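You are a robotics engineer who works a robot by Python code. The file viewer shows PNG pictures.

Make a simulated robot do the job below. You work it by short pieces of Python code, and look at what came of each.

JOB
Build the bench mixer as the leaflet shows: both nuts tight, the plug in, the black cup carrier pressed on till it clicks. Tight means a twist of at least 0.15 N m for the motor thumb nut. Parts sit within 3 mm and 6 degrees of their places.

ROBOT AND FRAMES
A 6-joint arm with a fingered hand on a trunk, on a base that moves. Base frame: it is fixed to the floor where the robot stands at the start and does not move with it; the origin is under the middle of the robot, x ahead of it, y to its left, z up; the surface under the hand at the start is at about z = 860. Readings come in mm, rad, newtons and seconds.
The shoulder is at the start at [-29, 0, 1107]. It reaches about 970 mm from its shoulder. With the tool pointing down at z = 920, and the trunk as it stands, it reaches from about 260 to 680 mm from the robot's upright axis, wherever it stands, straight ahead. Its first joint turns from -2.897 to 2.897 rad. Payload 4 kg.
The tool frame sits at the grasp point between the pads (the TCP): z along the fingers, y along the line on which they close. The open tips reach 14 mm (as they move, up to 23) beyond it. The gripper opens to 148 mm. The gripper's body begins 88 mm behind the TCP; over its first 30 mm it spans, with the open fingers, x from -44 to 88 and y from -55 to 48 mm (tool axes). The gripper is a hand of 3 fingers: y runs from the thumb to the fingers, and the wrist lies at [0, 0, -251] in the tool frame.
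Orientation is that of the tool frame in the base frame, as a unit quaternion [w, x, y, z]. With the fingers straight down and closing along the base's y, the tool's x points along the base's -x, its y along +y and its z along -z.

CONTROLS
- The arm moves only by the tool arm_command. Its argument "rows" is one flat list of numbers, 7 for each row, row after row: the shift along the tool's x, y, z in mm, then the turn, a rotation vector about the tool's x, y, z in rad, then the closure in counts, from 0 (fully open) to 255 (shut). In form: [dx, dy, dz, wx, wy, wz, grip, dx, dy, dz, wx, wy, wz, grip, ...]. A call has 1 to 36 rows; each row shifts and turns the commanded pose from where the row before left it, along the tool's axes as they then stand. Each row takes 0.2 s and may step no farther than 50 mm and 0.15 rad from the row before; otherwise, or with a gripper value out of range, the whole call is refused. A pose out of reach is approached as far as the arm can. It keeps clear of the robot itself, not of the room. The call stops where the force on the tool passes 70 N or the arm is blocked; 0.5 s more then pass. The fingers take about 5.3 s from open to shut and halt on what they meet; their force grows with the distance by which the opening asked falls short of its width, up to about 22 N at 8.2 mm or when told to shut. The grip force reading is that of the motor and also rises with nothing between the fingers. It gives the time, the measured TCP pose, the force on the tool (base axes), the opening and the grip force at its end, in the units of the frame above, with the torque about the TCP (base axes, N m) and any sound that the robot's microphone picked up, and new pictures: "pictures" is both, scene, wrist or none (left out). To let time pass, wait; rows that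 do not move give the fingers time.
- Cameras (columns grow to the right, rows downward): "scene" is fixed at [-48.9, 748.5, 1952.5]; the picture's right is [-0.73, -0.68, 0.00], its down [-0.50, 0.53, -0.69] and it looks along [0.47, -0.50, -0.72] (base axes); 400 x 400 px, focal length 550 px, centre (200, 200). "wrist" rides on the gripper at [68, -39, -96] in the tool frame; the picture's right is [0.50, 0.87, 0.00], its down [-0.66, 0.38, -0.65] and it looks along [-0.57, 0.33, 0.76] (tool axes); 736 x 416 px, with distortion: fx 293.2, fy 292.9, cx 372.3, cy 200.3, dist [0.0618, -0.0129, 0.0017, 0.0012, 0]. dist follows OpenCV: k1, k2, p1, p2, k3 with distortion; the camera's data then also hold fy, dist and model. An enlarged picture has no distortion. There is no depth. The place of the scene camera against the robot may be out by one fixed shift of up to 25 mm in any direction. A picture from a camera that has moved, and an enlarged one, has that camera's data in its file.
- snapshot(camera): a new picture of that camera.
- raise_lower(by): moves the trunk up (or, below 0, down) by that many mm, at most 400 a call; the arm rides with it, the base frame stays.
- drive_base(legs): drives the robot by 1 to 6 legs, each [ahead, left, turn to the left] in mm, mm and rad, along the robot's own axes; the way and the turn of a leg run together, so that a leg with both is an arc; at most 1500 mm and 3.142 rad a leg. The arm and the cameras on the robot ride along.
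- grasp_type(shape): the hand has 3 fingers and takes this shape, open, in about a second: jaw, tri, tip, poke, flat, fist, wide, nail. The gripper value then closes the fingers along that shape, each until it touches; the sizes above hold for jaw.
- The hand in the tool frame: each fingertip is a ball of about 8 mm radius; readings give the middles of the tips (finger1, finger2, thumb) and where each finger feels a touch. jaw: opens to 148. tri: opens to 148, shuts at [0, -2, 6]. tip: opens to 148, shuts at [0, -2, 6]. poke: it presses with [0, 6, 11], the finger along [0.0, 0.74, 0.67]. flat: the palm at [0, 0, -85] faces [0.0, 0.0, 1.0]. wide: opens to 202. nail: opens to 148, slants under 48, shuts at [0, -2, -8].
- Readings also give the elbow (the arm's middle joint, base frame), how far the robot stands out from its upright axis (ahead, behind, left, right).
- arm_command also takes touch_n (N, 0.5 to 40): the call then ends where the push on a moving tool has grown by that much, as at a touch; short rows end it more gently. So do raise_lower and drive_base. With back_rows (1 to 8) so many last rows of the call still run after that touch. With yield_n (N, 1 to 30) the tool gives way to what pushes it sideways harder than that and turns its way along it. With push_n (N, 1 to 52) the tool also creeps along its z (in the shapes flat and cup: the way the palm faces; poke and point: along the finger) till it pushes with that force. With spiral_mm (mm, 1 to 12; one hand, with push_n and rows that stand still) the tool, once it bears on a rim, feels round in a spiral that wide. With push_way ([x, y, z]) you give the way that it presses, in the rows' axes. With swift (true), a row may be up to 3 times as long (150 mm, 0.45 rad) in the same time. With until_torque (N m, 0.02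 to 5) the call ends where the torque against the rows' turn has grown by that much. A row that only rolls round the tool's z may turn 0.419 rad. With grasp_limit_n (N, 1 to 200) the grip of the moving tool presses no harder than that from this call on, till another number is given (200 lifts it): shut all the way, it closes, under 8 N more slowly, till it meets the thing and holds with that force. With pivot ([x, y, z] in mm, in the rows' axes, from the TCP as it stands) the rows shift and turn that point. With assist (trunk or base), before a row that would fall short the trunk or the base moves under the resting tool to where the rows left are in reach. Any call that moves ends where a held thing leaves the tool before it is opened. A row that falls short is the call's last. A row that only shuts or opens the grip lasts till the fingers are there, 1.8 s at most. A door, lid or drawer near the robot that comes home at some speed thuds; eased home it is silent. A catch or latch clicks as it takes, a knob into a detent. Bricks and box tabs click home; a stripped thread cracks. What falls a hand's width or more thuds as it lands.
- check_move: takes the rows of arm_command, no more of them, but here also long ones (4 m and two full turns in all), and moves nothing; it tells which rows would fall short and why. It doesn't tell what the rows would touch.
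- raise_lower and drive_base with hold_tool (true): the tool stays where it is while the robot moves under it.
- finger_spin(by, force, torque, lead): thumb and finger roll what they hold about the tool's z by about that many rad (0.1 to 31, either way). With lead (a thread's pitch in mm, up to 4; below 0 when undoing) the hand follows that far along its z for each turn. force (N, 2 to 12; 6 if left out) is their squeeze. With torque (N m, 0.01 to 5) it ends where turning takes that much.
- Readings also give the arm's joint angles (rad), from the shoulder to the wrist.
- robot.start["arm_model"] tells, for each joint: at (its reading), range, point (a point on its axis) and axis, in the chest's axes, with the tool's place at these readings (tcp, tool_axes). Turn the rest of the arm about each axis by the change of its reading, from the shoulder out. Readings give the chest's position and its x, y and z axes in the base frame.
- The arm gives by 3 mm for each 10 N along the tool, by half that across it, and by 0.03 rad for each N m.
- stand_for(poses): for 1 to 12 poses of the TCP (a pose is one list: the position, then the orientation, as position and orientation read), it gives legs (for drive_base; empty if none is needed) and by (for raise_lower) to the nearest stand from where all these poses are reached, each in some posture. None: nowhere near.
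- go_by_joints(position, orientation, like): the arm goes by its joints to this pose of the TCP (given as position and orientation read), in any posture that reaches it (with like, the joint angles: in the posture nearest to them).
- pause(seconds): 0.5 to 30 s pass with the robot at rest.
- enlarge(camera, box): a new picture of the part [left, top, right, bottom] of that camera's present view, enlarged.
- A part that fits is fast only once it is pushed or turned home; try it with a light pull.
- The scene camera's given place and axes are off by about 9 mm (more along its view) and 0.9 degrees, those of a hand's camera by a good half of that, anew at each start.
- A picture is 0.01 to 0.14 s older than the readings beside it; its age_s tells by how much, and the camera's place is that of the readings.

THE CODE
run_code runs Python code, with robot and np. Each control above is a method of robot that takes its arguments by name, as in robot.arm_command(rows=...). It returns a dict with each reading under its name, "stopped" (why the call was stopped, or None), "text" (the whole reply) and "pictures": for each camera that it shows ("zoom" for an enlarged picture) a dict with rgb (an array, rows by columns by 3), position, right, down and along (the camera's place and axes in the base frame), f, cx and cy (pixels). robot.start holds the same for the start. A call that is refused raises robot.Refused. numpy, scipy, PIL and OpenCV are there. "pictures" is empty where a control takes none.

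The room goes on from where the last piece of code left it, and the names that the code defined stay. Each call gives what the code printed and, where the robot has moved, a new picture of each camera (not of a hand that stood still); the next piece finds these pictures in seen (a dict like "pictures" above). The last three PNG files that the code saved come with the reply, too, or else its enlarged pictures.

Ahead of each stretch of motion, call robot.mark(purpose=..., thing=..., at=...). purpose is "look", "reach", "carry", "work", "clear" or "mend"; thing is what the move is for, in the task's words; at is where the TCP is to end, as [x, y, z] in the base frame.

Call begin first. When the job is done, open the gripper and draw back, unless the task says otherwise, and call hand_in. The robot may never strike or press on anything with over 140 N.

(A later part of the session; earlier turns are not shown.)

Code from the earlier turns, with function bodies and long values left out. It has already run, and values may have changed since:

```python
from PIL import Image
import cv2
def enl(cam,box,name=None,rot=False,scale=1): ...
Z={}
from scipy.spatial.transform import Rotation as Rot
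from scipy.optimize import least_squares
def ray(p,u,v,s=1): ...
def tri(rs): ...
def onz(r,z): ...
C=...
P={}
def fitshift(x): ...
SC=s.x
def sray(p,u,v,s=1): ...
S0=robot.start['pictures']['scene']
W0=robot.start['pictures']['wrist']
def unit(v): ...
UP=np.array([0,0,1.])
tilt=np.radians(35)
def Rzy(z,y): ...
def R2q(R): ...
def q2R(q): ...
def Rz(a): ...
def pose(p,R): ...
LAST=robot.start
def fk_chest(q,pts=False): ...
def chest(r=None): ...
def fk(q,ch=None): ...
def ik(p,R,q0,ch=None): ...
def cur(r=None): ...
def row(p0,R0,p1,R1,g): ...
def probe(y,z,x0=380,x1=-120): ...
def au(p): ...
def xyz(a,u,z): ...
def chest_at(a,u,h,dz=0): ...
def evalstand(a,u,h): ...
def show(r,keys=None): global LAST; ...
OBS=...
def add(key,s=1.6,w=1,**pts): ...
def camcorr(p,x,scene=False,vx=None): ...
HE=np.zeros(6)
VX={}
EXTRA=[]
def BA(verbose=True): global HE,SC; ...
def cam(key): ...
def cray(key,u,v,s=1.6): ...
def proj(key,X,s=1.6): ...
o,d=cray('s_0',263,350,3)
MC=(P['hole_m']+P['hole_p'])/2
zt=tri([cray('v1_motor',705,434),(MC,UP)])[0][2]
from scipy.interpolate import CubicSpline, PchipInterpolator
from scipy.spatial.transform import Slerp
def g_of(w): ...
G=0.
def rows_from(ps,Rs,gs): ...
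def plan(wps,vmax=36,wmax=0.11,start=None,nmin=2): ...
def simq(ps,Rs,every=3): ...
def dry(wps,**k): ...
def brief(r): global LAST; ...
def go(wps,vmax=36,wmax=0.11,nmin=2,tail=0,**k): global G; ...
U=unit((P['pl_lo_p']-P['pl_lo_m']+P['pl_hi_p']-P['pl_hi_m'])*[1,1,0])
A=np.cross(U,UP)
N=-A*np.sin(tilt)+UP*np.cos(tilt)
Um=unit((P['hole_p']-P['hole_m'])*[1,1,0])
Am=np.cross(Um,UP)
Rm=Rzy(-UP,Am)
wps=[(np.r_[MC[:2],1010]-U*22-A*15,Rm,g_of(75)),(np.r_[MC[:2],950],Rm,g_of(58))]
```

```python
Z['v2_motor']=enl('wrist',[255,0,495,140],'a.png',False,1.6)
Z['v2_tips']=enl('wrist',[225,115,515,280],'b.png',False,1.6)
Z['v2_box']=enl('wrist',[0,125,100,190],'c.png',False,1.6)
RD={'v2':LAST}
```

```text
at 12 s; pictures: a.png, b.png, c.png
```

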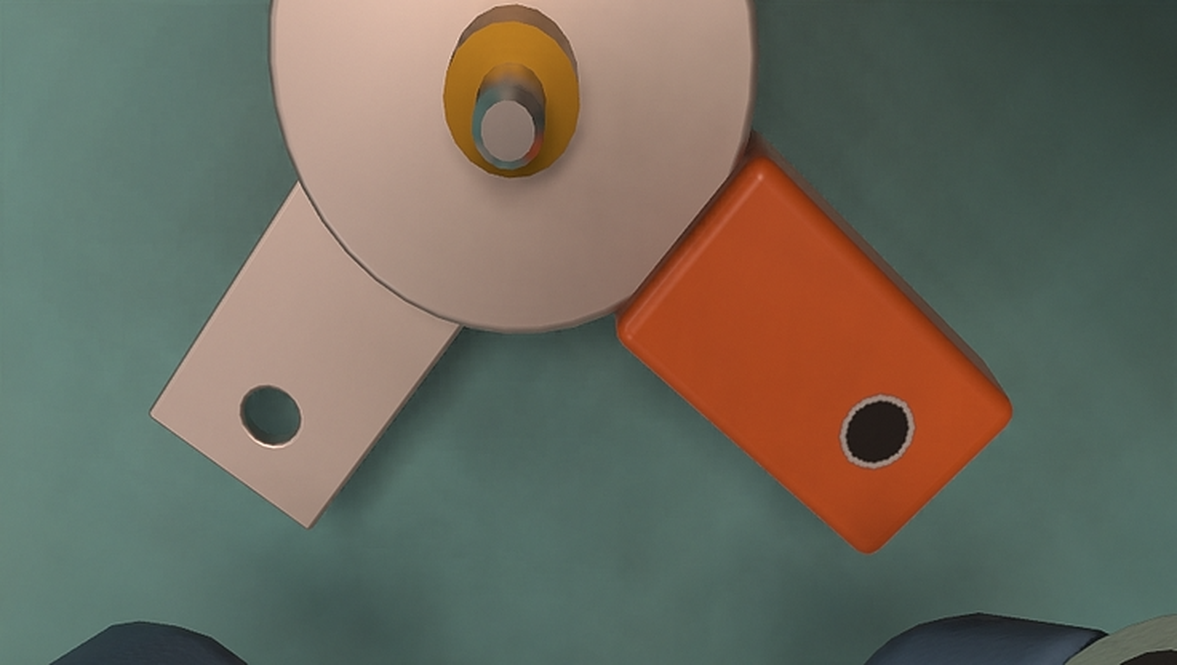

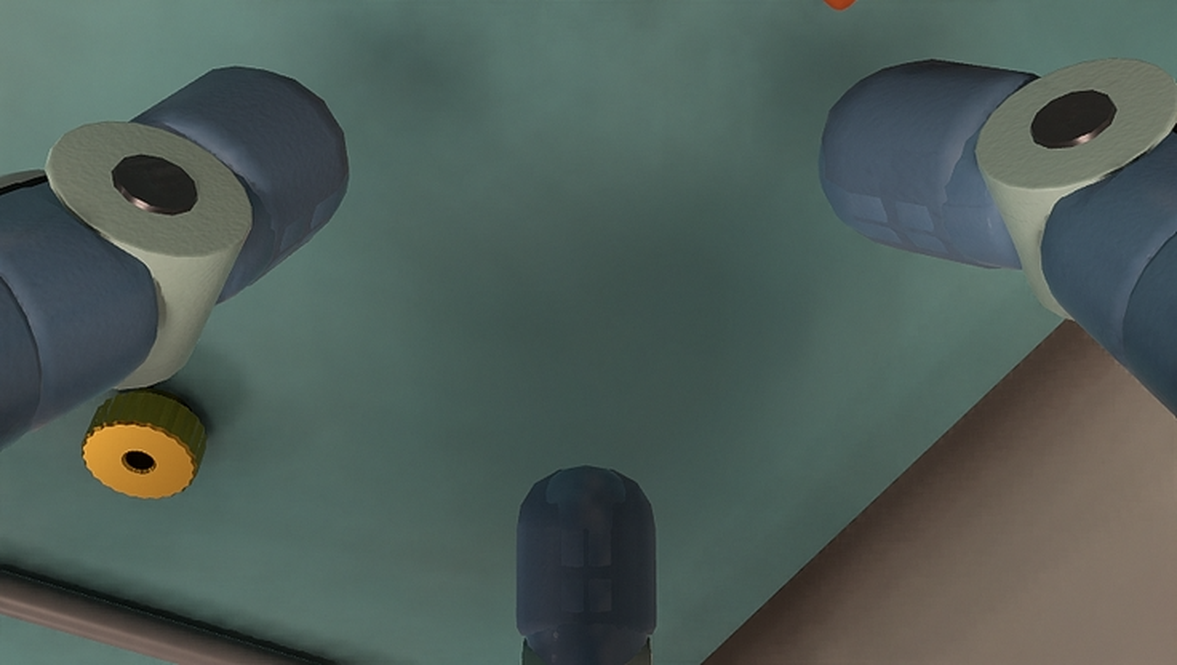

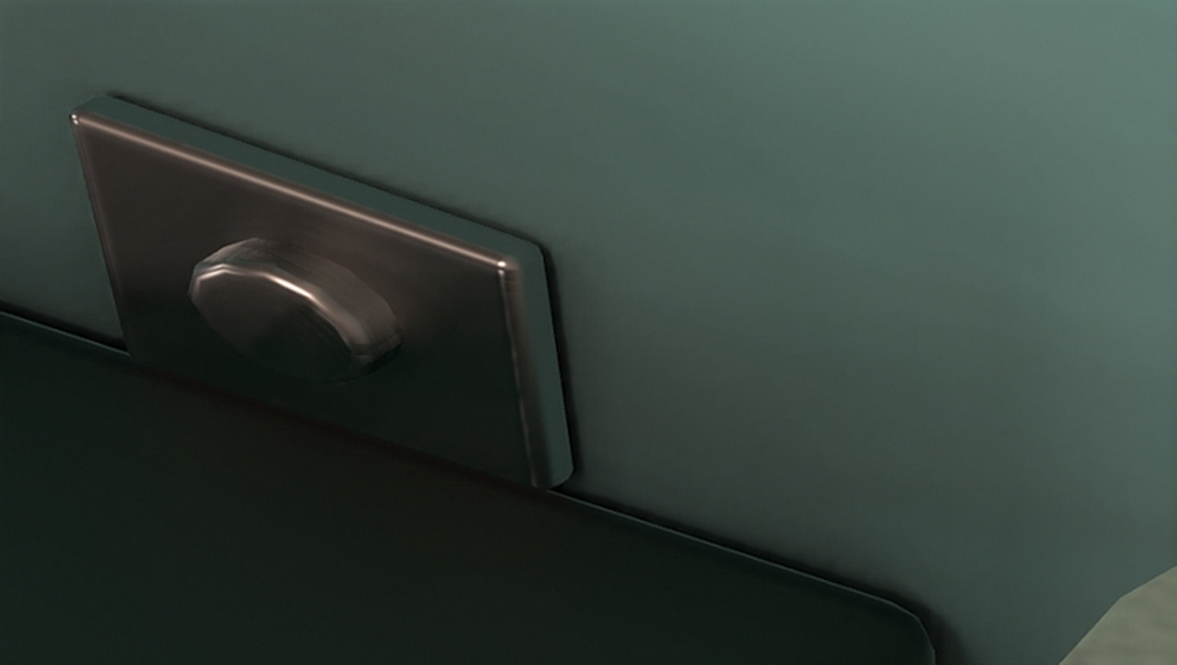

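```python
add('v2_motor',hole_m=(270.5,416.5),shaft=(508,131),sock=(877,431.5),ear1=(149,414),ear2=(309,529))
add('v2_tips',nut1=(139,461))
add('v2_box',w=5,btab1=(72,115),btab2=(507,262),boxscrew=(277,321))
TIPOBS=[]
def addtips(key,r,pts,w=4):
    p,R=cur(r)
    for t,uv in zip(r['fingertips'],pts):
        if uv is not None: TIPOBS.append((key,p+R@np.array(t),np.array(uv)/1.6,w))
addtips('v2_tips',RD['v2'],[(920,160),(586,535),(246,168)])
for k,X,uv,w in TIPOBS: print(proj(k,X),uv*1.6)
BA(['hole_m','hole_p','shaft','sock','nut1','tip_m','btab1'])
for k,X,uv,w in TIPOBS: print(proj(k,X),uv*1.6)
def e_tips(pts,x):
    out=[]
    for k,X,uv,w in TIPOBS:
        p=Z[k];o,Rc=camcorr(p,x[6:12]);c=Rc.T@(X-o)
        out+=[(c[0]/c[2]*p['f']+p['cx']-uv[0])/w,(c[1]/c[2]*p['f']+p['cy']-uv[1])/w]
    return np.array(out)
EXTRA=[e_tips]
BA(['hole_m','hole_p','shaft','sock','nut1','tip_m','btab1'])
for k,X,uv,w in TIPOBS: print(proj(k,X),uv*1.6)
```

```text
1) [-1.99 -2.68]
big ('sb_m', 'w_stand', 260.0, 265.0, 2) [-1.33 -1.85]
big ('screw_p', 'w_stand', 540.0, 205.0, 1) [-1.53  3.33]
big ('screw_p', 's_stand', 134.0, 354.0, 1) [2.57 2.97]
big ('tab1', 'w_stand', 571.25, 183.75, 1) [-1.76  3.9 ]
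big ('tab1', 's_stand', 147.0, 381.0, 1) [3.08 3.41]
big ('tab2', 'w_stand', 548.75, 224.375, 1) [-1.31  2.82]
big ('tab2', 's_stand', 104.0, 364.0, 1) [2.12 2.49]
big ('nut1', 'w_motor', 101.25, 105.625, 1) [-19.29  14.03]
big ('nut1', 's_motor', 335.5, 88.0, 1) [ -6.48 -10.58]
big ('hole_m', 'w_motor', 331.875, 207.5, 1) [18.34 -1.57]
big ('hole_m', 's_motor', 201.0, 157.5, 1) [8.71 6.7 ]
big ('hole_p', 'w_motor', 583.125, 245.625, 1) [-2.57 -0.81]
big ('hole_p', 's_motor', 101.0, 271.5, 1) [-2.34 -0.79]
big ('shaft', 'w_motor', 450.0, 302.5, 1) [ 1.88 -0.8 ]
big ('shaft', 's_motor', 147.0, 167.0, 1) [-6.47 -1.24]
big ('sock', 'w_motor', 431.875, 334.375, 1) [-12.95  -0.78]
big ('sock', 's_motor', 64.0, 161.0, 1) [ 0.96 -7.52]
big ('ear1', 'w_motor', 311.25, 184.375, 1) [23.9  -2.29]
big ('ear1', 's_motor', 229.5, 155.5, 1) [9.61 8.4 ]
big ('ear2', 'w_motor', 303.75, 220.625, 1) [15.54 -3.57]
big ('ear2', 's_motor', 192.5, 141.5, 1) [12.09  4.99]
big ('plugtip', 'w_plug', 598.75, 255.0, 4) [-0.82  1.98]
big ('plugtip', 's_plug', 159.0, 286.5, 4) [3.48 3.17]
big ('plugend', 'w_plug', 360.0, 222.5, 4) [-0.91  2.14]
big ('plugend', 's_plug', 183.5, 216.0, 4) [3.77 3.64]
big ('boxscrew', 'w_box', 504.375, 206.875, 1) [-19.69   2.37]
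big ('boxscrew', 's_box', 151.5, 297.0, 1) [-5.96 -1.75]
big ('boxO', 'w_box', 310.625, 256.875, 1) [5.51 1.69]
big ('boxO', 's_box', 215.0, 158.5, 1) [ 2.21 -3.31]
big ('nut1', 'v1_motor', 186.25, 86.875, 1) [-26.24   5.1 ]
big ('hole_m', 'v1_motor', 342.5, 218.125, 1) [27.93 -1.54]
big ('hole_p', 'v1_motor', 532.5, 288.75, 1) [ 2.96 -0.58]
big ('shaft', 'v1_motor', 445.0, 317.5, 1) [ 3.82 -0.79]
big ('sock', 'v1_motor', 377.5, 346.875, 1) [-8.46 -3.  ]
big ('ear1', 'v1_motor', 336.875, 193.75, 1) [34.82 -1.83]
big ('ear2', 'v1_motor', 310.0, 224.375, 1) [26.95 -2.33]
big ('pl_lo_m', 'v1_stand', 396.25, 174.375, 1) [1.21 3.43]
big ('pl_hi_m', 'v1_stand', 338.125, 309.375, 1) [2.18 1.43]
big ('tip_m', 'v1_stand', 430.625, 258.75, 1) [1.64 3.82]
big ('boxO', 'v1_box', 360.625, 245.0, 1) [-2.53 -2.21]
big ('boxI', 'v1_box', 347.5, 270.625, 1) [-2.71 -2.3 ]
big ('btab1', 'v1_box', 548.125, 233.75, 1) [-26.86  -2.17]
big ('btab2', 'v1_box', 513.75, 282.5, 1) [-24.37  -0.88]
big ('boxI', 'w_box', 309.375, 277.5, 1) [5.65 2.11]
big ('btab1', 'w_box', 533.125, 183.125, 1) [-9.43  6.13]
big ('btab2', 'w_box', 530.625, 227.5, 1) [-9.23  4.13]
big ('boxI', 's_box', 198.0, 149.0, 1) [ 2.55 -2.96]
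big ('btab1', 's_box', 164.5, 320.5, 1) [-6.3   3.57]
big ('btab2', 's_box', 122.5, 306.5, 1) [-7.72  1.66]
big ('hole_m', 'v2_motor', 169.0625, 260.3125, 1) [ 2.67 22.47]
big ('shaft', 'v2_motor', 317.5, 81.875, 1) [-1.66  1.88]
big ('sock', 'v2_motor', 548.125, 269.6875, 1) [  2.74 -10.37]
big ('ear1', 'v2_motor', 93.125, 258.75, 1) [ 2.72 29.02]
big ('ear2', 'v2_motor', 193.125, 330.625, 1) [ 5.2  21.65]
big ('nut1', 'v2_tips', 86.875, 288.125, 1) [ -8.47 -46.37]
big ('btab1', 'v2_box', 45.0, 71.875, 5) [ -8.36 -39.72]
big ('btab2', 'v2_box', 316.875, 163.75, 5) [ -9.03 -38.16]
big ('boxscrew', 'v2_box', 173.125, 200.625, 5) [  1.19 -25.68]
[1221.29 -839.37] [920. 160.]
[713.32 -21.51] [586. 535.]
[ 283.25 -802.12] [246. 168.]
btab1 [ 648.52 -103.73  836.74] au [ 596.15 -275.56  836.74] sd [0.51 0.63 0.9 ]
hole_m [777.95  42.29 861.5 ] au [ 760.31 -170.08  861.5 ] sd [0.46 0.5  1.1 ]
hole_p [757.49 119.68 859.67] au [761.58 -90.04 859.67] sd [0.66 0.59 1.26]
nut1 [796.85 -48.69 856.65] au [ 753.85 -262.78  856.65] sd [0.46 0.52 1.01]
shaft [773.27  85.12 886.55] au [ 767.41 -127.58  886.55] sd [0.48 0.46 1.16]
sock [819.89  92.58 870.6 ] au [ 814.3  -133.03  870.6 ] sd [0.6  0.48 1.32]
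tip_m [497.09  43.08 932.04] au [490.17 -93.22 932.04] sd [0.58 0.64 1.05]
cost 13132.738480958556 SC [ -35.6   -76.13 -123.67] [-1.13  0.58  4.5 ] HE [-4.07  1.93 27.03] [ 3.02  2.34 -1.52] sd [0.38 0.38 0.79] [0.1  0.08 0.14]
{'v1': [1.58, 3.38, 0.89, 0.77, -0.27, 1.79], 'v2': [0.4, -2.3, -2.3, 1.01, 0.22, -3.01], 'w': [-1.98, -1.07, 1.44, -0.64, -0.68, 1.32]}
big ('pl_lo_m', 'w_stand', 241.25, 190.0, 1) [ 0.4  -2.89]
big ('pl_lo_m', 's_stand', 300.5, 102.5, 1) [3.51 0.88]
big ('pl_hi_m', 'w_stand', 212.5, 327.5, 1) [ 0.79 -2.11]
big ('tip_m', 'w_stand', 270.625, 271.875, 1) [ 0.96 -3.46]
big ('tip_m', 's_stand', 270.5, 73.0, 1) [ 2.13 -0.48]
big ('nut1', 'w_motor', 101.25, 105.625, 1) [-26.89  18.2 ]
big ('nut1', 's_motor', 335.5, 88.0, 1) [ -1.43 -19.06]
big ('hole_m', 'w_motor', 331.875, 207.5, 1) [19.44 -3.23]
big ('hole_m', 's_motor', 201.0, 157.5, 1) [6.9  8.93]
big ('hole_p', 'w_motor', 583.125, 245.625, 1) [-0.48  2.42]
big ('shaft', 'w_motor', 450.0, 302.5, 1) [12.68  2.41]
big ('shaft', 's_motor', 147.0, 167.0, 1) [-10.99   5.58]
big ('sock', 'w_motor', 431.875, 334.375, 1) [-9.92  4.19]
big ('sock', 's_motor', 64.0, 161.0, 1) [-2.04 -7.58]
big ('ear1', 'w_motor', 311.25, 184.375, 1) [24.99 -4.95]
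big ('ear1', 's_motor', 229.5, 155.5, 1) [ 8.21 11.1 ]
big ('ear2', 'w_motor', 303.75, 220.625, 1) [14.62 -4.73]
big ('ear2', 's_motor', 192.5, 141.5, 1) [11.03  5.61]
big ('cupscrew_p', 'w_cup', 466.25, 276.875, 1) [ 0.97 -2.01]
big ('plugtip', 's_plug', 159.0, 286.5, 4) [1.75 1.67]
big ('plugend', 's_plug', 183.5, 216.0, 4) [2.19 2.24]
big ('boxscrew', 'w_box', 504.375, 206.875, 1) [-19.67   2.17]
big ('boxscrew', 's_box', 151.5, 297.0, 1) [-7.27 -4.4 ]
big ('boxO', 'w_box', 310.625, 256.875, 1) [ 0.43 -4.68]
big ('boxO', 's_box', 215.0, 158.5, 1) [ 2.45 -0.23]
big ('nut1', 'v1_motor', 186.25, 86.875, 1) [-22.41   9.73]
big ('hole_m', 'v1_motor', 342.5, 218.125, 1) [26.88 -5.64]
big ('hole_p', 'v1_motor', 532.5, 288.75, 1) [ 1.42 -4.18]
big ('shaft', 'v1_motor', 445.0, 317.5, 1) [ 9.76 -3.24]
big ('sock', 'v1_motor', 377.5, 346.875, 1) [-6.91 -4.8 ]
big ('ear1', 'v1_motor', 336.875, 193.75, 1) [33.88 -6.09]
big ('ear2', 'v1_motor', 310.0, 224.375, 1) [25.4  -6.18]
big ('ear3', 'v1_motor', 565.0, 280.0, 1) [-0.28 -2.92]
big ('ear4', 'v1_motor', 535.625, 309.375, 1) [-0.37 -3.89]
big ('ear3', 'w_motor', 614.375, 231.875, 1) [0.62 2.43]
big ('ear4', 'w_motor', 601.875, 265.0, 1) [0.82 3.23]
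big ('pl_lo_m', 'v1_stand', 396.25, 174.375, 1) [-1.59  4.97]
big ('tip_m', 'v1_stand', 430.625, 258.75, 1) [-1.4   4.22]
big ('screw_m', 'v1_stand', 251.875, 106.875, 1) [0.42 3.56]
big ('tab3', 'v1_stand', 253.75, 70.0, 1) [0.5  4.18]
big ('tab4', 'v1_stand', 211.25, 115.0, 1) [0.43 3.71]
big ('screw_m', 'w_stand', 163.125, 128.75, 1) [-1.17 -3.46]
big ('tab3', 'w_stand', 146.25, 98.125, 1) [-1.41 -4.07]
big ('tab4', 'w_stand', 133.75, 142.5, 1) [-1.22 -3.61]
big ('boxO', 'v1_box', 360.625, 245.0, 1) [-1.08  4.99]
big ('boxI', 'v1_box', 347.5, 270.625, 1) [-1.24  4.46]
big ('btab1', 'v1_box', 548.125, 233.75, 1) [-27.45   4.36]
big ('btab2', 'v1_box', 513.75, 282.5, 1) [-23.97   4.97]
big ('boxI', 'w_box', 309.375, 277.5, 1) [ 0.65 -3.86]
big ('btab1', 'w_box', 533.125, 183.125, 1) [-11.27   1.32]
big ('btab2', 'w_box', 530.625, 227.5, 1) [-11.4    0.33]
big ('boxI', 's_box', 198.0, 149.0, 1) [2.6  0.09]
big ('btab1', 's_box', 164.5, 320.5, 1) [-6.27  2.94]
big ('btab2', 's_box', 122.5, 306.5, 1) [-6.87  0.03]
big ('hole_m', 'v2_motor', 169.0625, 260.3125, 1) [ 4.03 24.25]
big ('shaft', 'v2_motor', 317.5, 81.875, 1) [-3.99  8.85]
big ('sock', 'v2_motor', 548.125, 269.6875, 1) [ 0.22 -9.33]
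big ('ear1', 'v2_motor', 93.125, 258.75, 1) [ 4.78 31.22]
big ('ear2', 'v2_motor', 193.125, 330.625, 1) [ 7.  21.7]
big ('nut1', 'v2_tips', 86.875, 288.125, 1) [ -9.21 -59.7 ]
big ('btab1', 'v2_box', 45.0, 71.875, 5) [-11.37 -39.5 ]
big ('btab2', 'v2_box', 316.875, 163.75, 5) [-11.02 -39.27]
big ('boxscrew', 'v2_box', 173.125, 200.625, 5) [ -0.47 -28.22]
[1057.68   96.  ] [920. 160.]
[620.65 590.03] [586. 535.]
[208.92  98.43] [246. 168.]
at 12 s; pictures: none, as the robot has not moved
```

```python
for k in ('v1_motor','v2_motor','v2_tips'): print(k,{a:b for a,b in Z[k].items() if a!='rgb'})
print({a:b for a,b in seen['wrist'].items() if a!='rgb'})
p,R=cur();print(p,R);q=Z['v2_tips'];print(R.T@(q['position']-p),R.T@np.c_[q['right'],q['down'],q['along']])
print(Rm,U,A,MC)
```

```text
v1_motor {'position': array([ 496.6, -312.1, 1275.3]), 'right': array([-0.7 ,  0.71,  0.  ]), 'down': array([0.54, 0.53, 0.65]), 'along': array([ 0.46,  0.46, -0.76]), 'f': 1533.4, 'cx': 328.1, 'cy': -24.7, 'age_s': 0.04}
v2_motor {'position': array([ 751.3,  119. , 1045.7]), 'right': array([0.71, 0.71, 0.  ]), 'down': array([ 0.53, -0.53,  0.66]), 'along': array([ 0.46, -0.46, -0.75]), 'f': 893.5, 'cx': 360.5, 'cy': 597.9, 'age_s': 0.013}
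v2_tips {'position': array([ 751.3,  119. , 1045.7]), 'right': array([0.71, 0.71, 0.  ]), 'down': array([ 0.53, -0.53,  0.66]), 'along': array([ 0.46, -0.46, -0.75]), 'f': 742.2, 'cx': 374.1, 'cy': 215.2, 'age_s': 0.013}
{'position': array([ 751.4,  119. , 1045.5]), 'right': array([0.71, 0.71, 0.  ]), 'down': array([ 0.53, -0.53,  0.66]), 'along': array([ 0.46, -0.47, -0.75]), 'f': 293.2, 'cx': 372.3, 'cy': 200.3, 'fy': 292.9, 'dist': array([ 0.06, -0.01,  0.  ,  0.  ,  0.  ]), 'model': 'radial', 'age_s': 0.046}
[805.8  63.7 950. ] [[-0.26  0.97  0.  ]
 [ 0.97  0.26 -0.  ]
 [-0.    0.   -1.  ]]
[ 67.24 -38.11 -95.99] [[ 0.5  -0.65 -0.57]
 [ 0.87  0.38  0.33]
 [ 0.   -0.65  0.76]]
[[-0.26  0.97 -0.  ]
 [ 0.97  0.26 -0.  ]
 [ 0.    0.   -1.  ]] [-0.27  0.96  0.  ] [ 0.96  0.27 -0.  ] [805.39  63.38 885.89]
at 12 s; pictures: none, as the robot has not moved
```

```python
OBSall=list(OBS); OBS=[o for o in OBSall if not o[1].startswith('v2')]; EXTRA=[];HE=np.zeros(6);SC=np.zeros(6);VX={}
BA(['hole_m','shaft'])
for k,X,uv,w in TIPOBS: print(proj(k,X),uv*1.6)
o2=[o for o in OBSall if o[1].startswith('v2')]
for n,k,u,v,w in o2: print(n,proj(k,P[n]),u*1.6,v*1.6, onz(cray(k,u,v,1),P[n][2])-P[n])
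def f(x):
    res=[]
    for n,k,u,v,w in o2:
        p=Z[k];o,Rc=camcorr(p,HE,False,x);c=Rc.T@(P[n]-o)
        res+=[(c[0]/c[2]*p['f']+p['cx']-u)/w,(c[1]/c[2]*p['f']+p['cy']-v)/w]
    return res
s=least_squares(f,np.zeros(6),x_scale='jac');print(s.x[:3],s.x[3:]*57.3,s.cost)
print(fk(LAST['joint angles'])[0],LAST['text'])
Z['s_h2']=enl('scene',[100,110,185,195],'a.png',False,2)
p,R=cur();print([proj('s_h2',p+R@np.array(t),2) for t in LAST['fingertips']],proj('s_h2',P['shaft'],2))
```

```text
hole_m [817.07  20.01 885.67] au [ 791.93 -202.13  885.67] sd [2.83 2.91 4.97]
shaft [805.21  63.35 916.39] au [ 792.25 -157.2   916.39] sd [2.76 2.75 4.9 ]
cost 11.312480056591815 SC [-14.11  -1.25 -25.22] [ 0.21  0.01 -0.34] HE [ 0.75  0.41 -0.9 ] [0.04 0.48 0.12] sd [3.11 3.44 3.39] [0.27 0.19 0.19]
{'v1': [-0.01, -0.02, 0.04, 0.02, 0.01, -0.04], 'w': [0.01, 0.02, -0.04, -0.01, 0.01, 0.05]}
[888.49 120.74] [920. 160.]
[569.15 487.29] [586. 535.]
[252.77 112.22] [246. 168.]
hole_m [390.24 830.86] 270.5 416.5 [-46.57  34.36   0.  ]
shaft [545.82 700.  ] 508.0 131.0 [-38.76  35.37   0.  ]
sock [889.06 800.57] 877.0 431.5 [-38.38  27.09   0.  ]
ear1 [294.24 840.15] 149.0 414.0 [-48.14  35.76   0.  ]
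ear2 [430.   900.15] 309.0 529.0 [-47.43  32.36   0.  ]
nut1 [147.38 448.58] 139.0 461.0 [ 0.72 -4.44  0.  ]
btab1 [64.   38.29] 72.0 115.0 [ 1.14 -6.55  0.  ]
btab2 [513.78 197.18] 507.0 262.0 [ 0.72 -6.27  0.  ]
boxscrew [285.22 260.57] 277.0 321.0 [ 0.44 -6.18  0.  ]
[ 70.02 -74.67  41.69] [16.54  9.36 -7.81] 17222.696994016485
[806.01  63.84 949.06] time_s: 11.4
position: [805.8, 63.7, 950.0]
orientation: [0.002, 0.61, 0.793, 0.001]
wrist_force: [-0.1, 0.3, -0.7]
torque: [0.0, -0.02, 0.01]
gripper_width: 55.6
grasp_force: 0.1
shape: jaw
fingertips: [[30.8, 17.9, 6.2], [-31.3, 16.6, 6.0], [0.1, -36.7, 6.5]]
joint angles: [-0.208, 0.972, 0.0, 0.667, -0.035, 1.354, 0.209]
elbow: [495.1, -89.8, 1237.9]
joints allow a turn about the tool's z of: [2.793, -3.142]
trunk travel left (down, up): [-258.0, 59.0]
robot x, y, heading: [205.2, -239.6, 0.252]
stands out: [705.0, 289.0, 349.0, 260.0]
chest position: [148.7, -251.0, 1110.7]
chest axes: [[0.9571, 0.2488, -0.1483], [-0.2516, 0.9678, 0.0], [0.1435, 0.0373, 0.9889]]
stops so far: 1
[array([231.46, 484.06]), array([354.38, 355.58]), array([454.83, 481.4 ])] [355.1  510.55]
at 12 s; pictures: a.png
```

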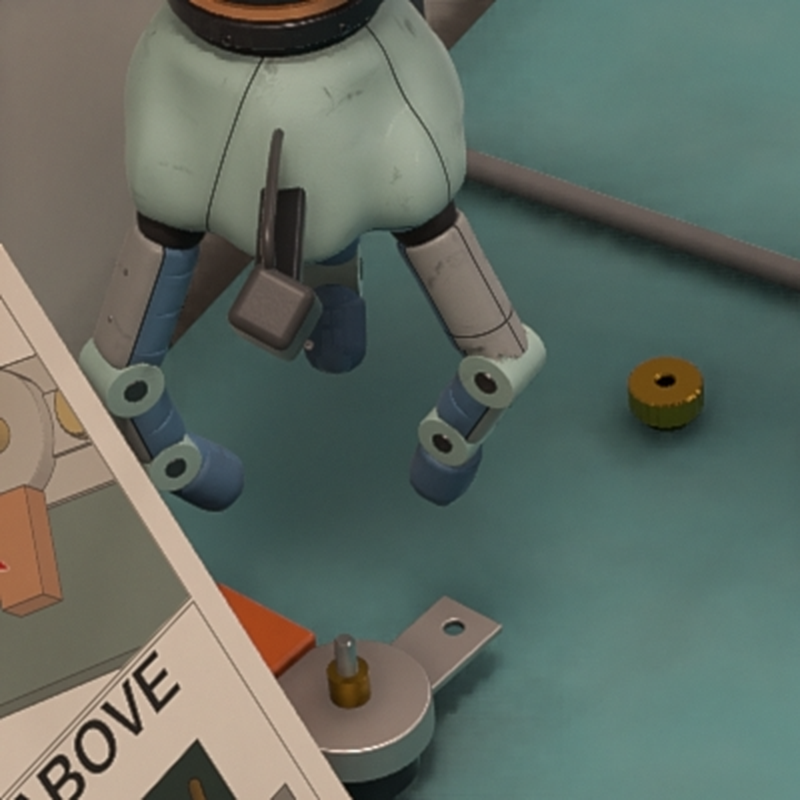

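```python
OBS=[o for o in OBSall if o[1]!='v2_motor']
EXTRA=[e_tips]
BA(['hole_m','shaft','nut1','btab1','sock','tip_m'])
for k,X,uv,w in TIPOBS: print(proj(k,X),uv*1.6)
for n,k,u,v,w in o2: print(n, au(onz(cray(k,u,v,1),P[n][2])))
print(au(tri([cray('v2_motor',508,131),cray('s_h2',345,640,2)])[0]))
Z['v2_leaf']=enl('wrist',[540,0,700,90],'a.png',False,1.6)
r=robot.snapshot(camera='scene');Image.fromarray(r['pictures']['scene']['rgb']).resize((1200,1200),Image.LANCZOS).save('b.png')
Z['v2_motor2']=enl('wrist',[255,0,495,140],'c.png',False,1.6)
```

```text
btab1 [ 649.05 -119.    859.42] au [ 592.53 -290.41  859.42] sd [0.73 0.85 1.07]
hole_m [815.51  15.71 878.79] au [ 789.26 -205.84  878.79] sd [0.85 0.86 1.51]
nut1 [809.45 -70.65 871.57] au [ 760.02 -287.33  871.57] sd [0.57 0.8  1.34]
shaft [803.92  59.11 909.31] au [ 789.86 -160.93  909.31] sd [0.88 0.82 1.55]
sock [851.14  71.5  892.37] au [ 838.68 -161.79  892.37] sd [0.93 0.88 1.65]
tip_m [514.4   39.06 944.57] au [ 505.75 -101.78  944.57] sd [0.83 0.79 1.29]
cost 22.171412009817484 SC [ -9.31   0.32 -34.92] [-0.02  0.14 -0.54] HE [-0.41 -4.6   2.83] [0.23 0.38 0.24] sd [0.49 0.51 1.15] [0.15 0.1  0.14]
{'v1': [-0.19, -0.11, 0.01, 0.01, 0.04, -0.01], 'v2': [-0.01, 0.09, -0.05, 0.03, -0.02, -0.02], 'w': [0.21, 0.02, 0.05, -0.04, -0.05, 0.05]}
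big ('btab1', 'w_box', 533.125, 183.125, 1) [-0.71  2.27]
[911.31 169.95] [920. 160.]
[580.01 536.06] [586. 535.]
[255.16 163.43] [246. 168.]
hole_m [ 754.37 -155.41  878.79]
shaft [ 762.7  -111.7   909.31]
sock [ 810.05 -120.59  892.37]
ear1 [ 742.31 -162.08  878.08]
ear2 [ 763.24 -165.91  878.36]
nut1 [ 759.9  -287.01  871.57]
btab1 [ 592.37 -291.34  859.42]
btab2 [ 615.4  -290.9   859.68]
boxscrew [ 603.87 -300.43  862.53]
[ 762.45 -111.08  912.81]
at 12 s; pictures: a.png, b.png, c.png
```

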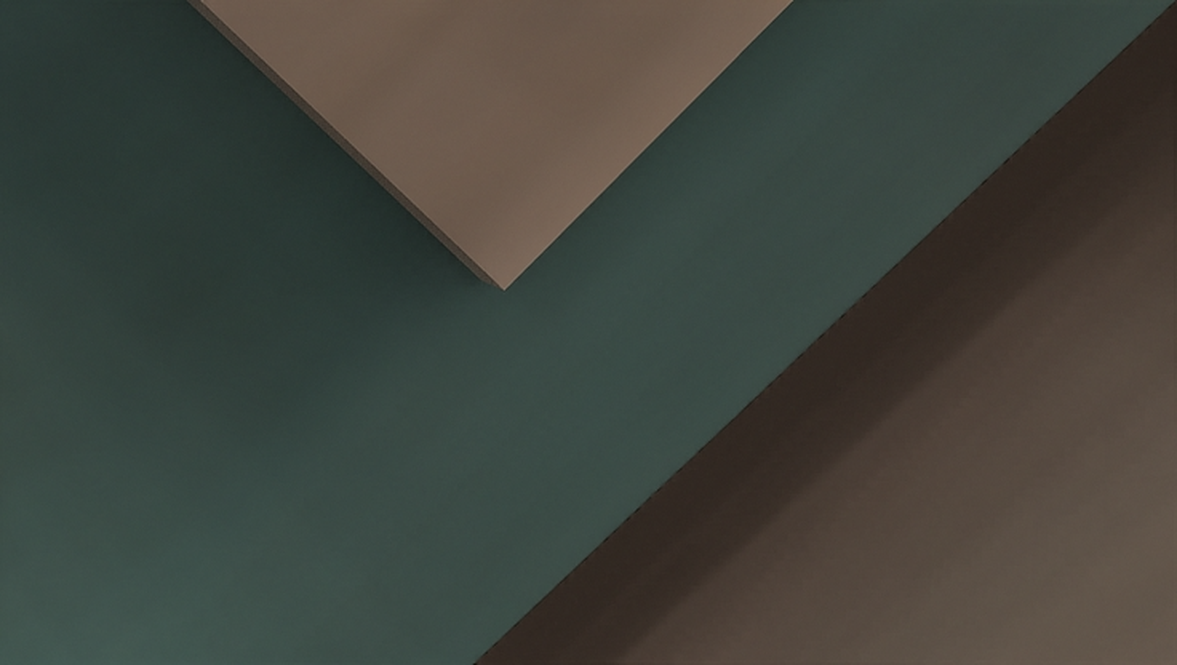

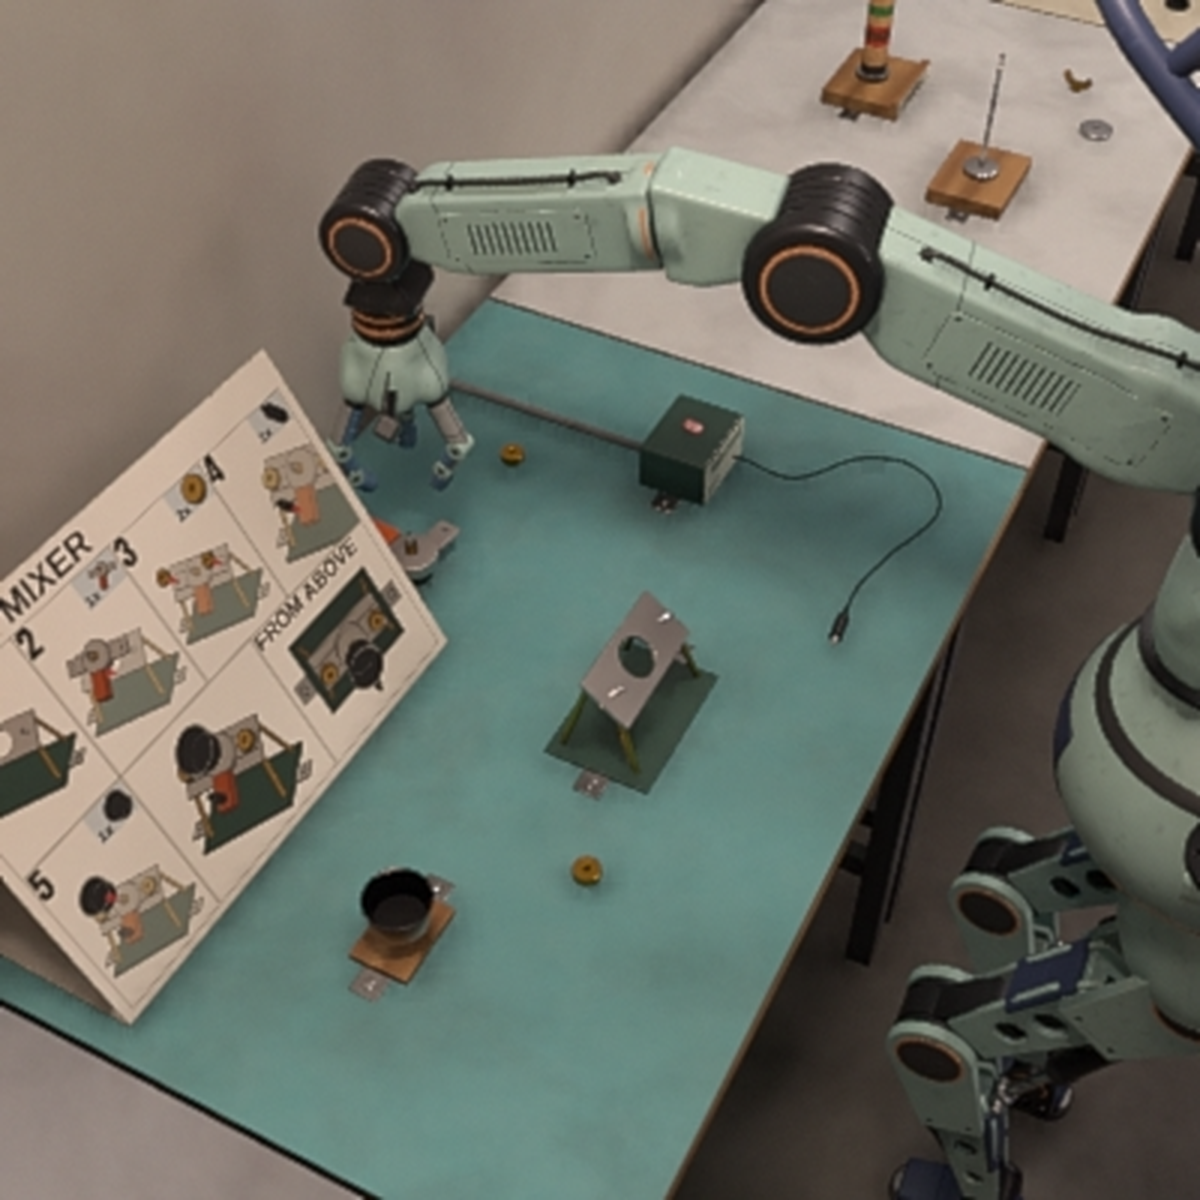

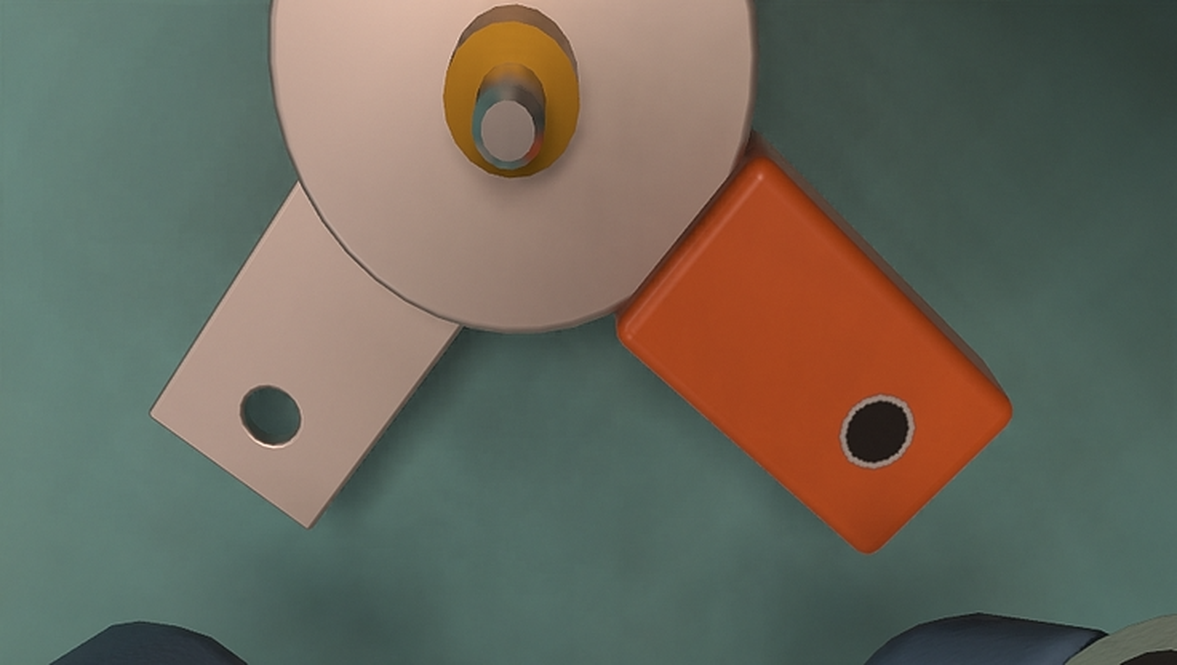

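```python
print('corner',tri([cray('v1_motor',819,653),cray('v2_leaf',504,290)]),au(tri([cray('v1_motor',819,653),cray('v2_leaf',504,290)])[0]))
def wray(p,u,v):
    K=np.array([[p['f'],0,p['cx']],[0,p['fy'],p['cy']],[0,0,1]]);xy=cv2.undistortPoints(np.array([[[u,v]]],float),K,np.array(p['dist']))[0,0]
    o,Rc=camcorr(p,HE);return o,unit(Rc@[xy[0],xy[1],1])
fc=tri([wray(W0,385.7,256),cray('s_0',446,640,3)]);print('front',au(fc[0]),fc[1])
W2=seen['wrist'];p,R=cur()
for nm,ang,side,pts in (('thumb',-90,1,[(150,200),(262,161)]),('f1',30,-1,[(571,199),(489,145)])):
    rad=np.array([np.cos(np.radians(ang)),np.sin(np.radians(ang)),0]);t=np.cross([0,0,1],rad)*side
    for u,v in pts:
        o,d=wray(W2,u,v);o=R.T@(o-p);d=R.T@d
        X=o+d*(9-o@t)/(d@t);print(nm,X@rad,X[2])
for (u,v),(u2,v2) in [((150,200),(485,382)),((262,161),(442,442)),((571,199),(135,391)),((489,145),(176,468))]:
    X,e=tri([wray(W2,u,v),cray('s_h2',u2+10,v2+3,2)]);print(R.T@(X-p),e)
print('cam',R.T@(cam('v2_tips')[0]-p))
```

```text
corner (array([867.74, 179.38, 863.22]), [0.17140208091441964, 0.1714020809145645]) [883.88 -62.45 863.22]
front [695.84 -54.44 863.35] [0.5068709776784239, 0.5068709776783297]
thumb 58.958403033416616 -41.80209402947384
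thumb 43.10137679631299 -14.35762501847887
f1 56.43899459351517 -40.318528582385895
f1 48.0963072842275 -9.380727732882676
[  4.7  -60.45 -38.06] [0.16448664299054092, 0.1644866429904268]
[  3.29 -43.5   -7.34] [0.19595012093349576, 0.1959501209335643]
[ 53.56  20.32 -39.75] [0.5530166879112834, 0.5530166879110905]
[45.51 17.08 -6.6 ] [0.8858076248151856, 0.88580762481502]
cam [ 68.54 -39.28 -90.78]
at 12 s; pictures: none, as the robot has not moved
```

```python
LF=fc[0];LB=tri([cray('v1_motor',819,653),cray('v2_leaf',504,290)])[0]
La=unit((LB-LF)*[1,1,0]);Lu=np.cross(UP,La)
ll=onz(cray('s_0',131,1023,3),863);print('front edge dir',au(unit(ll-LF)),np.linalg.norm(ll-LF),au(La))
o,d=cray('s_0',263,350,3);apex=o+d*((LF-o)@Lu/(d@Lu));print(au(apex),np.linalg.norm(apex-LF),np.degrees(np.arcsin(unit(apex-LF)[2])))
Ln=np.cross(unit(apex-LF),Lu)
M2={n:onz(cray(k,u,v,1),P[n][2]) for n,k,u,v,w in o2 if k=='v2_motor'}
Am=unit((M2['sock']-M2['shaft'])*[1,1,0]);Um=unit((M2['shaft']-M2['hole_m'])*[1,1,0]);print(au(Am),au(Um),np.linalg.norm((M2['shaft']-M2['hole_m'])[:2]))
MC=np.r_[M2['shaft'][:2],P['hole_m'][2]]
for dz in (8,9,10): print(dz,[round(np.linalg.norm((onz(cray('v2_motor',u,v),MC[2]+dz)-MC)[:2]),2) for u,v in [(270,40),(757,40),(520,333),(300,182),(400,298)]])
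print('boss',tri([cray('v2_motor',512,99),(MC,UP)])[0]-MC)
Rm=Rzy(-UP,Rz(-3)@Am);pm=MC+UP*13.3+Am*1.5-Lu*2
for nm,X in dict(kn1=[66.2*.866+9*.5,66.2*.5-9*.866,-41],cam=[85*.866+5,-42.5+8.7,-85],palm=[48*.866+10,24-17,-95]).items():
    Y=pm+Rm@np.array(X)-LF;print(nm,'side',-Y@Lu,'face',Y@Ln)
print(au(pm),au(MC))
```

```text
front edge dir [ 0.03  1.   -0.  ] 416.89672136376737 [ 1.   -0.04 -0.  ]
[ 846.    -60.84 1119.28] 296.7965559014225 59.575858763221056
[ 0.98 -0.18 -0.  ] [0.19 0.98 0.  ] 44.50417762325239
8 [np.float64(22.45), np.float64(22.47), np.float64(22.67), np.float64(22.68), np.float64(22.76)]
9 [np.float64(22.3), np.float64(22.37), np.float64(22.36), np.float64(22.44), np.float64(22.46)]
10 [np.float64(22.15), np.float64(22.28), np.float64(22.05), np.float64(22.21), np.float64(22.16)]
boss [-0.   -0.   17.55]
kn1 side 0.8409413910042731 face -57.43692196286493
cam side -27.101664237743524 face 12.029997983315097
palm side 7.350707905474168 face -12.888102207808933
[ 764.09 -113.97  892.09] [ 762.7  -111.7   878.79]
at 12 s; pictures: none, as the robot has not moved
```

```python
def g_of(w): return float(np.clip((148-w)/0.596,0,255))
robot.mark(purpose='reach',thing='motor',at=[float(x) for x in pm])
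r=go([(pm+UP*40-Lu*12,Rm,g_of(52)),(pm+UP*18-Lu*3,Rm,g_of(52))],vmax=14,touch_n=4)
Z['v3_motor']=enl('wrist',[225,30,535,260],'a.png',False,1.6);RD['v3']=LAST
```

```text
time_s: 14.8
position: [767.1, 94.0, 910.4]
orientation: [-0.002, 0.693, 0.721, 0.0]
wrist_force: [1.1, -0.5, 1.2]
torque: [0.0, 0.01, 0.02]
gripper_width: 55.1
grasp_force: 0.0
fingertips: [[30.8, 17.9, 6.2], [-31.3, 18.1, 5.3], [0.1, -36.7, 6.5]]
joint angles: [-0.271, 0.918, 0.0, 0.894, -0.04, 1.189, 0.497]
joints allow a turn about the tool's z of: [2.443, -3.491]
stops so far: 1
au [ 763.87 -117.36  910.4 ]
at 15 s; pictures: scene, wrist, a.png
```

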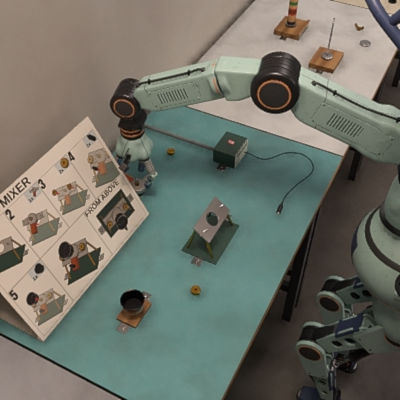

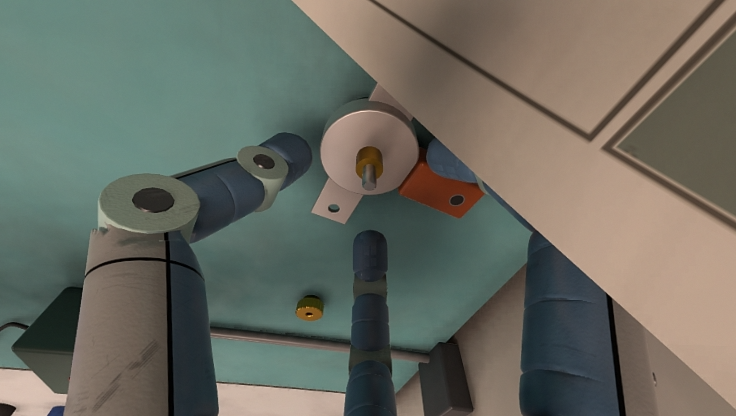

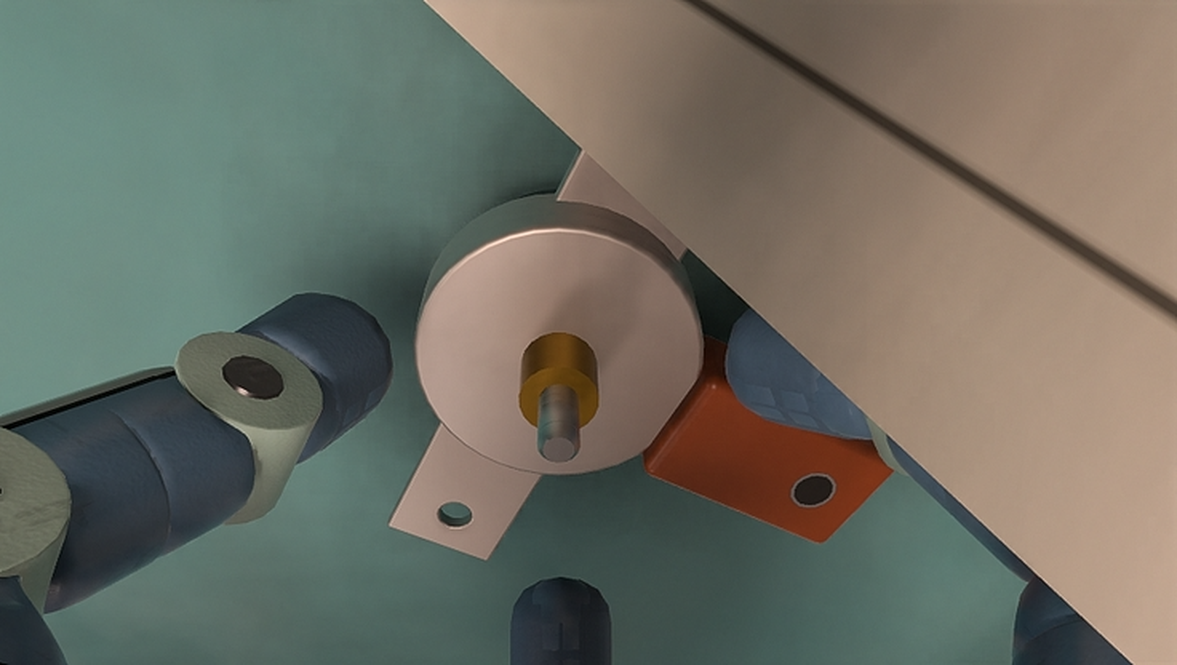

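```python
add('v2_motor',hole_m2=(270.5,416.5),shaft2=(508,131),sock2=(877,431.5),ear12=(149,414),ear22=(309,529))
add('v3_motor',hole_m2=(455,515.5),shaft2=(559,448.5),sock2=(813.5,490.5),ear12=(388.5,525),ear22=(486.5,560.5))
BA(['hole_m2','shaft2','sock2','ear12','ear22','hole_m','shaft','sock'])
MC=np.r_[P['shaft2'][:2],P['hole_m2'][2]]
for dz in (8,9,10): print(dz,[round(np.linalg.norm((onz(cray('v3_motor',u,v),MC[2]+dz)-MC)[:2]),2) for u,v in [(416,345),(703,345),(560,475),(560,230)]])
Z['s_h3']=enl('scene',[100,130,170,200],'a.png',False,2)
```

```text
ear12 [759.11  45.04 877.62] au [ 742.92 -162.33  877.62] sd [0.52 1.08 1.65]
ear22 [780.21  46.97 877.94] au [ 763.76 -166.19  877.94] sd [0.6  1.08 1.68]
hole_m [816.14  15.77 878.53] au [ 789.89 -205.96  878.53] sd [0.79 0.85 1.49]
hole_m2 [768.92  54.59 878.06] au [ 754.95 -155.8   878.06] sd [0.55 1.01 1.64]
shaft [804.58  59.16 909.08] au [ 790.51 -161.06  909.08] sd [0.81 0.82 1.53]
shaft2 [765.15  98.9  908.12] au [ 763.33 -112.12  908.12] sd [0.55 0.69 1.3 ]
sock [851.82  71.52 892.17] au [ 839.33 -161.96  892.17] sd [0.87 0.88 1.62]
sock2 [813.28 103.13 891.35] au [ 810.8  -121.09  891.35] sd [0.8  0.71 1.52]
cost 24.440932907635013 SC [ -8.3    0.46 -35.08] [ 0.02  0.12 -0.59] HE [-0.43 -4.67  3.44] [0.19 0.36 0.3 ] sd [0.49 0.5  1.09] [0.15 0.1  0.13]
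{'v1': [-0.21, -0.16, -0.0, -0.0, 0.04, -0.01], 'v2': [0.21, 0.2, -0.07, 0.05, -0.04, -0.02], 'v3': [-0.23, -0.1, 0.03, -0.01, 0.02, -0.02], 'w': [0.23, 0.07, 0.05, -0.03, -0.04, 0.05]}
big ('btab1', 'w_box', 533.125, 183.125, 1) [-0.67  2.31]
8 [np.float64(22.18), np.float64(22.52), np.float64(22.86), np.float64(21.63)]
9 [np.float64(22.08), np.float64(22.43), np.float64(22.04), np.float64(22.07)]
10 [np.float64(22.0), np.float64(22.35), np.float64(21.21), np.float64(22.51)]
at 15 s; pictures: a.png
```

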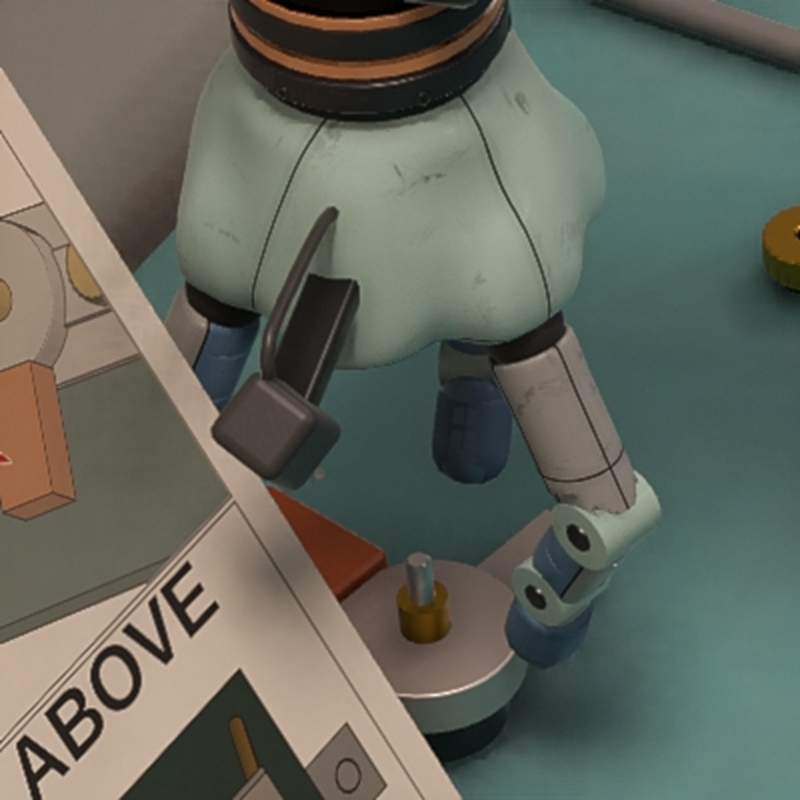

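```python
pm=MC+UP*12+Am*1.0-Lu*2.6
r=go([(pm,Rm,G)],vmax=4,touch_n=3)
def hold(g,n=1,**k):
    global G
    G=g
    return brief(robot.arm_command(rows=[0,0,0,0,0,0,g]*n,**k))
if r['stopped'] is None:
    r=hold(g_of(34),3,grasp_limit_n=14)
Z['v4_motor']=enl('wrist',[225,70,535,300],'a.png',False,1.6);RD['v4']=LAST
```

```text
time_s: 16.5
position: [765.9, 95.3, 889.0]
orientation: [-0.002, 0.696, 0.718, -0.001]
wrist_force: [-0.8, -0.6, -0.7]
torque: [0.0, 0.02, 0.01]
gripper_width: 55.1
grasp_force: 0.1
fingertips: [[30.8, 17.9, 6.2], [-31.3, 18.1, 5.3], [0.1, -36.7, 6.5]]
joint angles: [-0.274, 0.944, 0.0, 0.904, -0.04, 1.154, 0.511]
joints allow a turn about the tool's z of: [2.443, -3.491]
stops so far: 1
au [ 763.07 -115.79  889.  ]
time_s: 17.9
position: [766.0, 95.2, 889.0]
orientation: [-0.002, 0.696, 0.718, -0.001]
wrist_force: [0.1, 0.7, 0.3]
mean force: [0.16, 0.39, 0.11]
torque: [-0.01, 0.02, 0.02]
gripper_width: 45.2
grasp_force: 14.4
fingertips: [[24.3, 16.5, 5.5], [-21.0, 13.1, 4.0], [0.1, -29.0, 4.8]]
touch: [[19.8, 11.7, 4.6], [-18.0, 8.8, 5.6], [0.4, -24.6, 4.3]]
joint angles: [-0.274, 0.944, 0.0, 0.904, -0.04, 1.154, 0.511]
joints allow a turn about the tool's z of: [2.443, -3.491]
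stops so far: 1
au [ 763.14 -115.91  889.  ]
at 18 s; pictures: scene, wrist, a.png
```

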